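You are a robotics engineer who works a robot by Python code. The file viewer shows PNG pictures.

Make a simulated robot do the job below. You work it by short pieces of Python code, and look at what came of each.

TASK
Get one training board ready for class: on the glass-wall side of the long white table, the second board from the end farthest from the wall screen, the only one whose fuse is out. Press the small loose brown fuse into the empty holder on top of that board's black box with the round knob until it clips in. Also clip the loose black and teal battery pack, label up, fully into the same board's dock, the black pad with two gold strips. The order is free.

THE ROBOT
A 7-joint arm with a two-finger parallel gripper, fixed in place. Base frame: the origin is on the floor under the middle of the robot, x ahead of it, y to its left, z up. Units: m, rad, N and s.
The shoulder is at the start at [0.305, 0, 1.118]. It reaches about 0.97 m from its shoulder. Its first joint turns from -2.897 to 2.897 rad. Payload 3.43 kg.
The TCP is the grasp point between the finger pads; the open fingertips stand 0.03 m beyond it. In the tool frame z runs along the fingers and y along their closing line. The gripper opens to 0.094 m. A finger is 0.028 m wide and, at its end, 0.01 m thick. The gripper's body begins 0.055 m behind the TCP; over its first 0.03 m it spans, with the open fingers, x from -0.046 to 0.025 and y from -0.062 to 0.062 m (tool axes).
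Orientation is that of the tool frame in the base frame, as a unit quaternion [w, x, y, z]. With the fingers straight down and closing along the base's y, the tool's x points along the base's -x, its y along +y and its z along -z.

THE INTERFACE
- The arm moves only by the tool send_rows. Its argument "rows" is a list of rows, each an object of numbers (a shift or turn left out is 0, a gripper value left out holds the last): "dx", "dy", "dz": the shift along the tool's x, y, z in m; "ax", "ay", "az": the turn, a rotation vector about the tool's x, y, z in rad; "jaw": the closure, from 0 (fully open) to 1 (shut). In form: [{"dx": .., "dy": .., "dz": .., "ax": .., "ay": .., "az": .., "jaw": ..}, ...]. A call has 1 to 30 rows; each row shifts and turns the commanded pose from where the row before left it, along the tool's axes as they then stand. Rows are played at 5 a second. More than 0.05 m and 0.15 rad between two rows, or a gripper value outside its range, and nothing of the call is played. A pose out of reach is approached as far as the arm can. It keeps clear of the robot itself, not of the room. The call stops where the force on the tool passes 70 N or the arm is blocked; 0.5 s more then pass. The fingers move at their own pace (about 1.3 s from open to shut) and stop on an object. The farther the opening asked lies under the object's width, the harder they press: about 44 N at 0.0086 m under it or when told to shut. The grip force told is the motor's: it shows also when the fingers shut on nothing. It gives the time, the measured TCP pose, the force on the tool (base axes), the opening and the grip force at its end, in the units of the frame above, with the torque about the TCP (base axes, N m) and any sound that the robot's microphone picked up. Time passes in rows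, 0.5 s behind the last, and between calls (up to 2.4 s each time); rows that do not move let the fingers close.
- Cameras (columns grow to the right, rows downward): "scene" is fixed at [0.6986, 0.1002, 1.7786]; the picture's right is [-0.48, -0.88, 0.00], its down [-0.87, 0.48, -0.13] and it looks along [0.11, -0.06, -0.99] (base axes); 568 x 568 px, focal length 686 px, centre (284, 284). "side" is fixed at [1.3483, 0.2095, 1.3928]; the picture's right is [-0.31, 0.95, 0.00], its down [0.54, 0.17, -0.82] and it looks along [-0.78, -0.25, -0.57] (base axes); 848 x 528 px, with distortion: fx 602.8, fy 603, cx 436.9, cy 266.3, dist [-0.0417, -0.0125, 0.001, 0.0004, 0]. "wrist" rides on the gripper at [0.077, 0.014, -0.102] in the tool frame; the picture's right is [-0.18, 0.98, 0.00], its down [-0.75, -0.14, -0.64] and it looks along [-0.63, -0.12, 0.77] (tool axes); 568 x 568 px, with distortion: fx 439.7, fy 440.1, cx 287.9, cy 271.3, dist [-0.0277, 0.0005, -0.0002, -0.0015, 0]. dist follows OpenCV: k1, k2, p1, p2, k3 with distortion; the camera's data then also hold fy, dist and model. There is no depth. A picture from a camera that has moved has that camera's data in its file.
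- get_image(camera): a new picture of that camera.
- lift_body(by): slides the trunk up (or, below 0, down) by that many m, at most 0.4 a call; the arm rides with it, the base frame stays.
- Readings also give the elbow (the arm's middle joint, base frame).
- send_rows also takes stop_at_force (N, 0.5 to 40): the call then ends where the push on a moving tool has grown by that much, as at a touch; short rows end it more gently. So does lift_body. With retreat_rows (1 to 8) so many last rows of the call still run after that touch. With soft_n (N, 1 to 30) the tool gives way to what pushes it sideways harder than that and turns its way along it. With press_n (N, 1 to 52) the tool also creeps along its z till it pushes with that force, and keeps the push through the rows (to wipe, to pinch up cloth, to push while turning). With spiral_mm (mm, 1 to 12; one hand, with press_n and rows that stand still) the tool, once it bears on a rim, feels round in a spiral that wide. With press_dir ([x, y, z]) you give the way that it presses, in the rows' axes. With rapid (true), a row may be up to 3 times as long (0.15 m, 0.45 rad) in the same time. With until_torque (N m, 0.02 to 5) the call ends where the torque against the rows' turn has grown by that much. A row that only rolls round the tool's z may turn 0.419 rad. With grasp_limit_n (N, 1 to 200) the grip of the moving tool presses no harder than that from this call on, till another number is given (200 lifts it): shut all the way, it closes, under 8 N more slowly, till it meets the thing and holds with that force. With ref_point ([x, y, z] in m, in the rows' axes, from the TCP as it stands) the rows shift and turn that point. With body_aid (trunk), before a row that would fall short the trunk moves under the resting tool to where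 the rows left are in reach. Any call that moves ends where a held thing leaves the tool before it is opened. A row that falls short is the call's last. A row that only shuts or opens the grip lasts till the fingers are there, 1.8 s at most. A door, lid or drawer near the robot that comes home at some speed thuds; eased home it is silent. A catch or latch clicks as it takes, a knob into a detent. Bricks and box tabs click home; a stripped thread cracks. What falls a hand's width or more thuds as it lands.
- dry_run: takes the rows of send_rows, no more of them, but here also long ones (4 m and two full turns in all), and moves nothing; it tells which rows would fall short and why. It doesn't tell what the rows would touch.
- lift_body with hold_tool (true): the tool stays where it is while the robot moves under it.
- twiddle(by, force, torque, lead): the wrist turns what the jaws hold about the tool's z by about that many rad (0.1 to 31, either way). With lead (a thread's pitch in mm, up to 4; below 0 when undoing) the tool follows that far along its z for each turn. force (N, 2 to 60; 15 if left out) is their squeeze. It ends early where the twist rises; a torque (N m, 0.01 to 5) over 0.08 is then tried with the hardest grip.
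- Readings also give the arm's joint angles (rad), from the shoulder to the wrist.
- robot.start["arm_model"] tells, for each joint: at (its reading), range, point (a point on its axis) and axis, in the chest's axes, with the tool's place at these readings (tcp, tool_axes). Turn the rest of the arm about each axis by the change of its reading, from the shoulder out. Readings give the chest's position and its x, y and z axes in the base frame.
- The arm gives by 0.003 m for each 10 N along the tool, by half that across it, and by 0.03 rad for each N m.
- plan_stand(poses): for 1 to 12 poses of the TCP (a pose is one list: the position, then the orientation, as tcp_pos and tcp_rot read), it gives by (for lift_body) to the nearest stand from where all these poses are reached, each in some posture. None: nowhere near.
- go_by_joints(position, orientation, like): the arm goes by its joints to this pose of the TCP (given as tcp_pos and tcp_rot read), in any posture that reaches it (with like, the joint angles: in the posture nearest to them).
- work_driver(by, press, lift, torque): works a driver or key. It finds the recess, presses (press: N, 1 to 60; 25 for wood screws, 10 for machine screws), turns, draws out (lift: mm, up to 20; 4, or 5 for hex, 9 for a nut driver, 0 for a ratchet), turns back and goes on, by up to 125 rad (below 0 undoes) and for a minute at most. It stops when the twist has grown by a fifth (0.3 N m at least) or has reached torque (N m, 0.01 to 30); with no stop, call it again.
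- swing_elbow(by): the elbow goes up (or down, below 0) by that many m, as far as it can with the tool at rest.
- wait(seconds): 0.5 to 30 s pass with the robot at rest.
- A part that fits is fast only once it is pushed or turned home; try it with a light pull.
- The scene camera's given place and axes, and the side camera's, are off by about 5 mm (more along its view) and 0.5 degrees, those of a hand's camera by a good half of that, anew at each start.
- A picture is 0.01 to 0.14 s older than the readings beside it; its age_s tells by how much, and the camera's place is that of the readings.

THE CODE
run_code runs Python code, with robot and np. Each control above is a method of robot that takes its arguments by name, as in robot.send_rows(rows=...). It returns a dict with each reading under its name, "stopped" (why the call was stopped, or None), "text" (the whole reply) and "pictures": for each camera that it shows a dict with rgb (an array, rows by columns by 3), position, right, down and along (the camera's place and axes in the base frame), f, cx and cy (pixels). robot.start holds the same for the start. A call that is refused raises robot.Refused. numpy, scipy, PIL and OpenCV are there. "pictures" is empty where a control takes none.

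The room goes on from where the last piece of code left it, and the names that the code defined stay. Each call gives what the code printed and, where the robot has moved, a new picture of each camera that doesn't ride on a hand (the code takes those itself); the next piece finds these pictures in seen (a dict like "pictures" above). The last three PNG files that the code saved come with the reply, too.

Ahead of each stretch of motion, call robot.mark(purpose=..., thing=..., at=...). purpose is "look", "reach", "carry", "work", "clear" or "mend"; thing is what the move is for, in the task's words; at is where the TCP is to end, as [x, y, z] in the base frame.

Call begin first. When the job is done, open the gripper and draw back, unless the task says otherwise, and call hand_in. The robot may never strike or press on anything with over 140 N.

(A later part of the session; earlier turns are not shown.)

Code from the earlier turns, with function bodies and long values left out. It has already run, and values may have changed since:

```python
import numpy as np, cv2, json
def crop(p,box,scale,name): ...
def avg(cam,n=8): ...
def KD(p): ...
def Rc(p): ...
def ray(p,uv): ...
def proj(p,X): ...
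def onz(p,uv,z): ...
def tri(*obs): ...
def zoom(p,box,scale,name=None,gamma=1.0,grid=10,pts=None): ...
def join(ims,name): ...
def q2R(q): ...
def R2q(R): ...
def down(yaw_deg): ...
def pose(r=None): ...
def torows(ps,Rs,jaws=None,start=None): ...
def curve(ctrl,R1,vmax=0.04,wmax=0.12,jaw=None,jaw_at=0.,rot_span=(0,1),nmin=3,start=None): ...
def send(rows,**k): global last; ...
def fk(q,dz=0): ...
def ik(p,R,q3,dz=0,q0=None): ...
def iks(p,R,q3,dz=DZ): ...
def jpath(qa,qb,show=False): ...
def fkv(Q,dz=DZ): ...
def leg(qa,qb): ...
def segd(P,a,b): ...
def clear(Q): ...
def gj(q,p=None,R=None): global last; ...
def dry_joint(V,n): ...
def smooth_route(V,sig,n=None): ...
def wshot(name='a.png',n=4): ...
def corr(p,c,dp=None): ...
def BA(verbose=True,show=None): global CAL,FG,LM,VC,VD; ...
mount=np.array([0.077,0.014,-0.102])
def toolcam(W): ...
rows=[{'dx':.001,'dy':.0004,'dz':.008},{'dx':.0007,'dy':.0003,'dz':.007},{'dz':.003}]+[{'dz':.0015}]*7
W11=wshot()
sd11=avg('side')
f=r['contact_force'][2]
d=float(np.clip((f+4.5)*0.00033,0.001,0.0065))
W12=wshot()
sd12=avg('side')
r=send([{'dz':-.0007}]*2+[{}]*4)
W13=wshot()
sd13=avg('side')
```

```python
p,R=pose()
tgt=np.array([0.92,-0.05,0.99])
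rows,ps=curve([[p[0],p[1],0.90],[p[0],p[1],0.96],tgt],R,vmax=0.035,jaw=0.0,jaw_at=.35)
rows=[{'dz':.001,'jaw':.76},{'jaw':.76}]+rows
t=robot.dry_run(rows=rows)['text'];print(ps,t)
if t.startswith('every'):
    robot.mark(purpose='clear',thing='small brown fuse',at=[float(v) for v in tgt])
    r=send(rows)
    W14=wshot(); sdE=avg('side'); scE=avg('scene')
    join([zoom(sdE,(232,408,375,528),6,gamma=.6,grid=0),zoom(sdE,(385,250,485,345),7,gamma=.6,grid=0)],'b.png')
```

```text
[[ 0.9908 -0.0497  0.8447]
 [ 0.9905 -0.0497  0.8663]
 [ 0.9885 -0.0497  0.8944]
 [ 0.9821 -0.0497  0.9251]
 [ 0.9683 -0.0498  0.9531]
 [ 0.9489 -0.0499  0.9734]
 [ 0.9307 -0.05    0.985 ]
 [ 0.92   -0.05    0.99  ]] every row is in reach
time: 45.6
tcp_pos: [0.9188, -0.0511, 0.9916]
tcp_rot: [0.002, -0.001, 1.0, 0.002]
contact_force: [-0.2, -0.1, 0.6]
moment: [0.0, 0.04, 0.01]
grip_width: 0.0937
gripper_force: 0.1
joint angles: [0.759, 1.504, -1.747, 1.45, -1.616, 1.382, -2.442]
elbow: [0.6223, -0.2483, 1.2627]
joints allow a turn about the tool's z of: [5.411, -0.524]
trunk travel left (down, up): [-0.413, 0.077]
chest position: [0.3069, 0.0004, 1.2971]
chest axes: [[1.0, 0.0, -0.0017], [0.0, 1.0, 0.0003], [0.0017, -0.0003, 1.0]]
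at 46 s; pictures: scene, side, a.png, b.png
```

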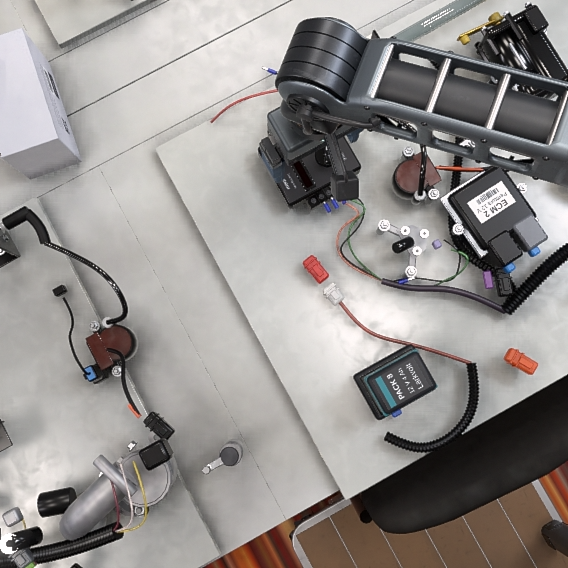

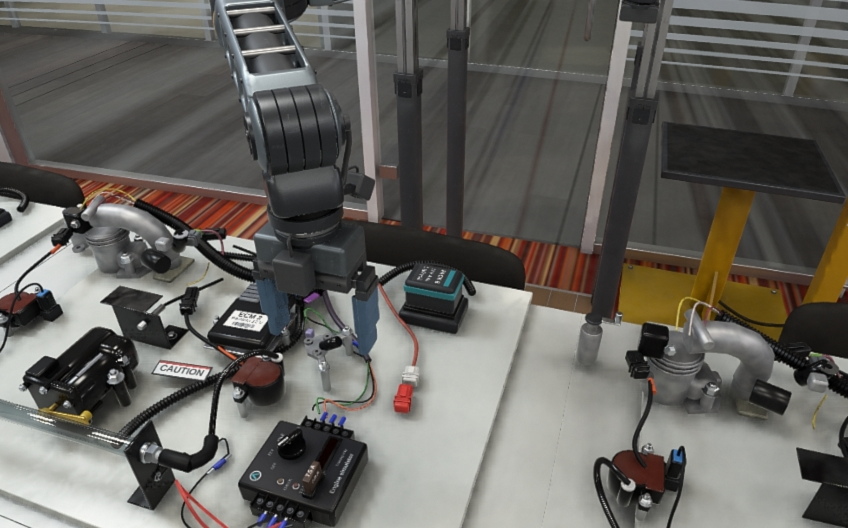

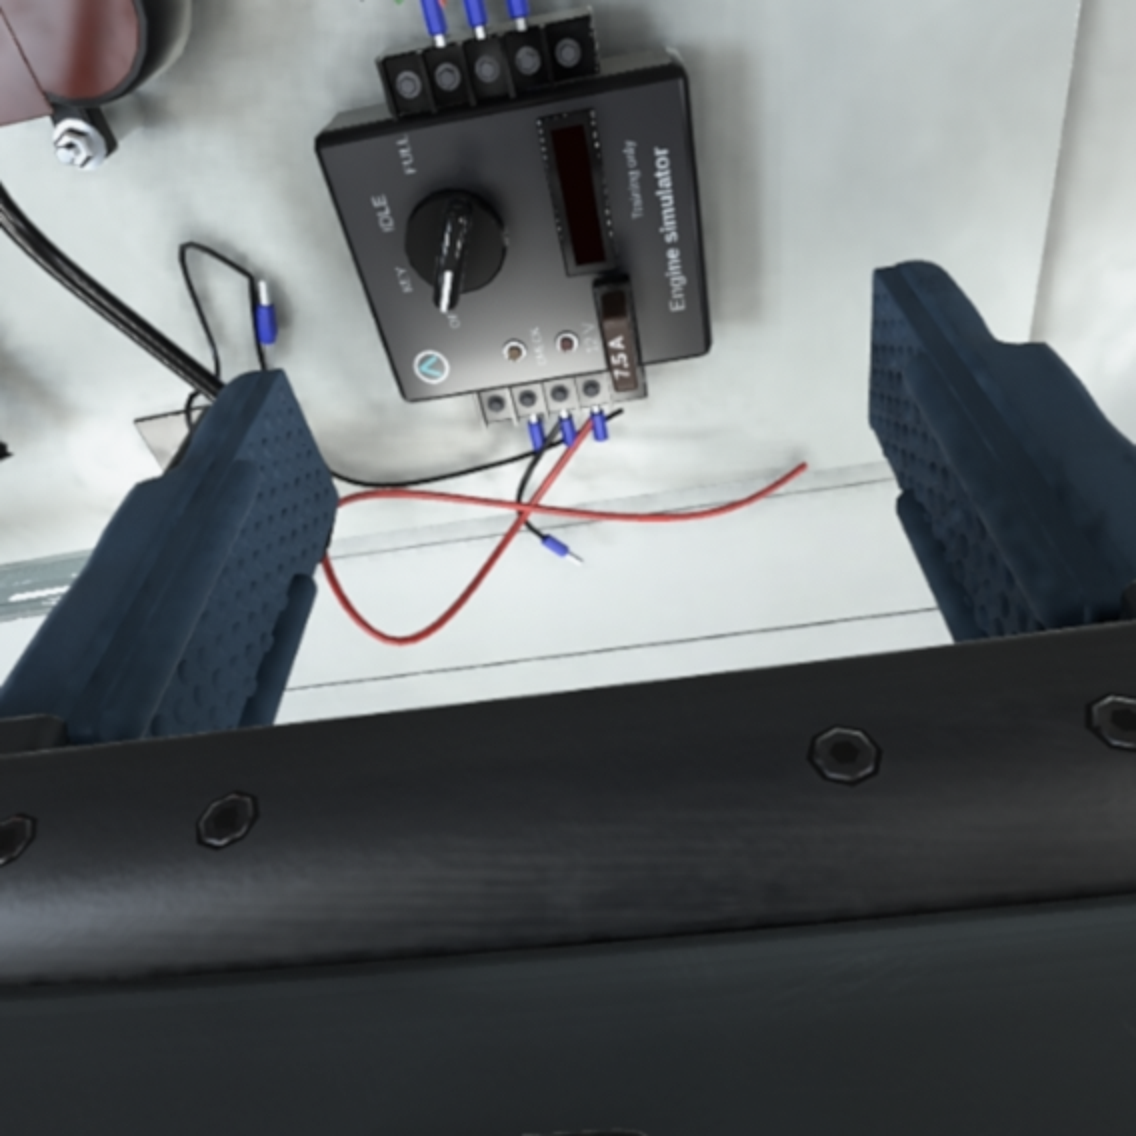

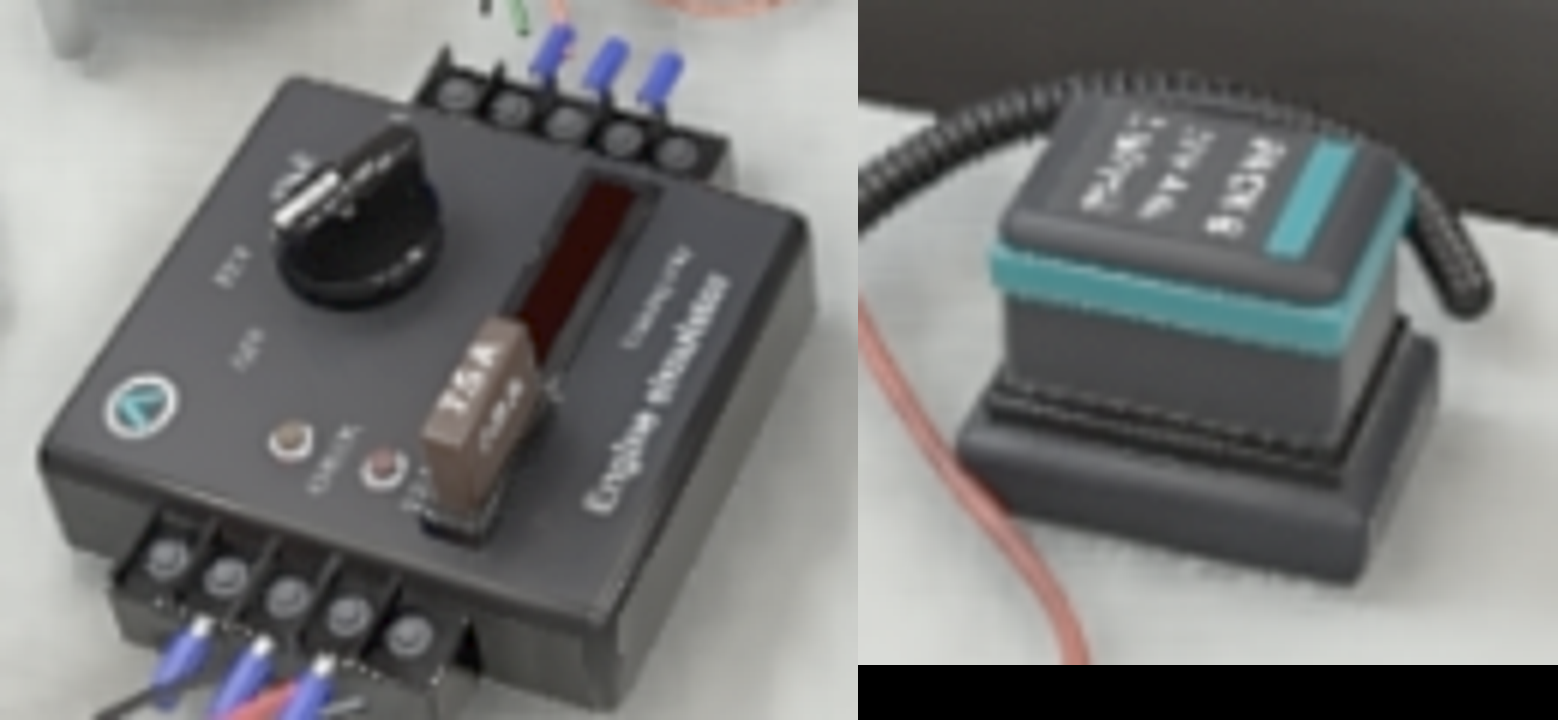

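Request:
hand_in()

```text
Handed in.
```

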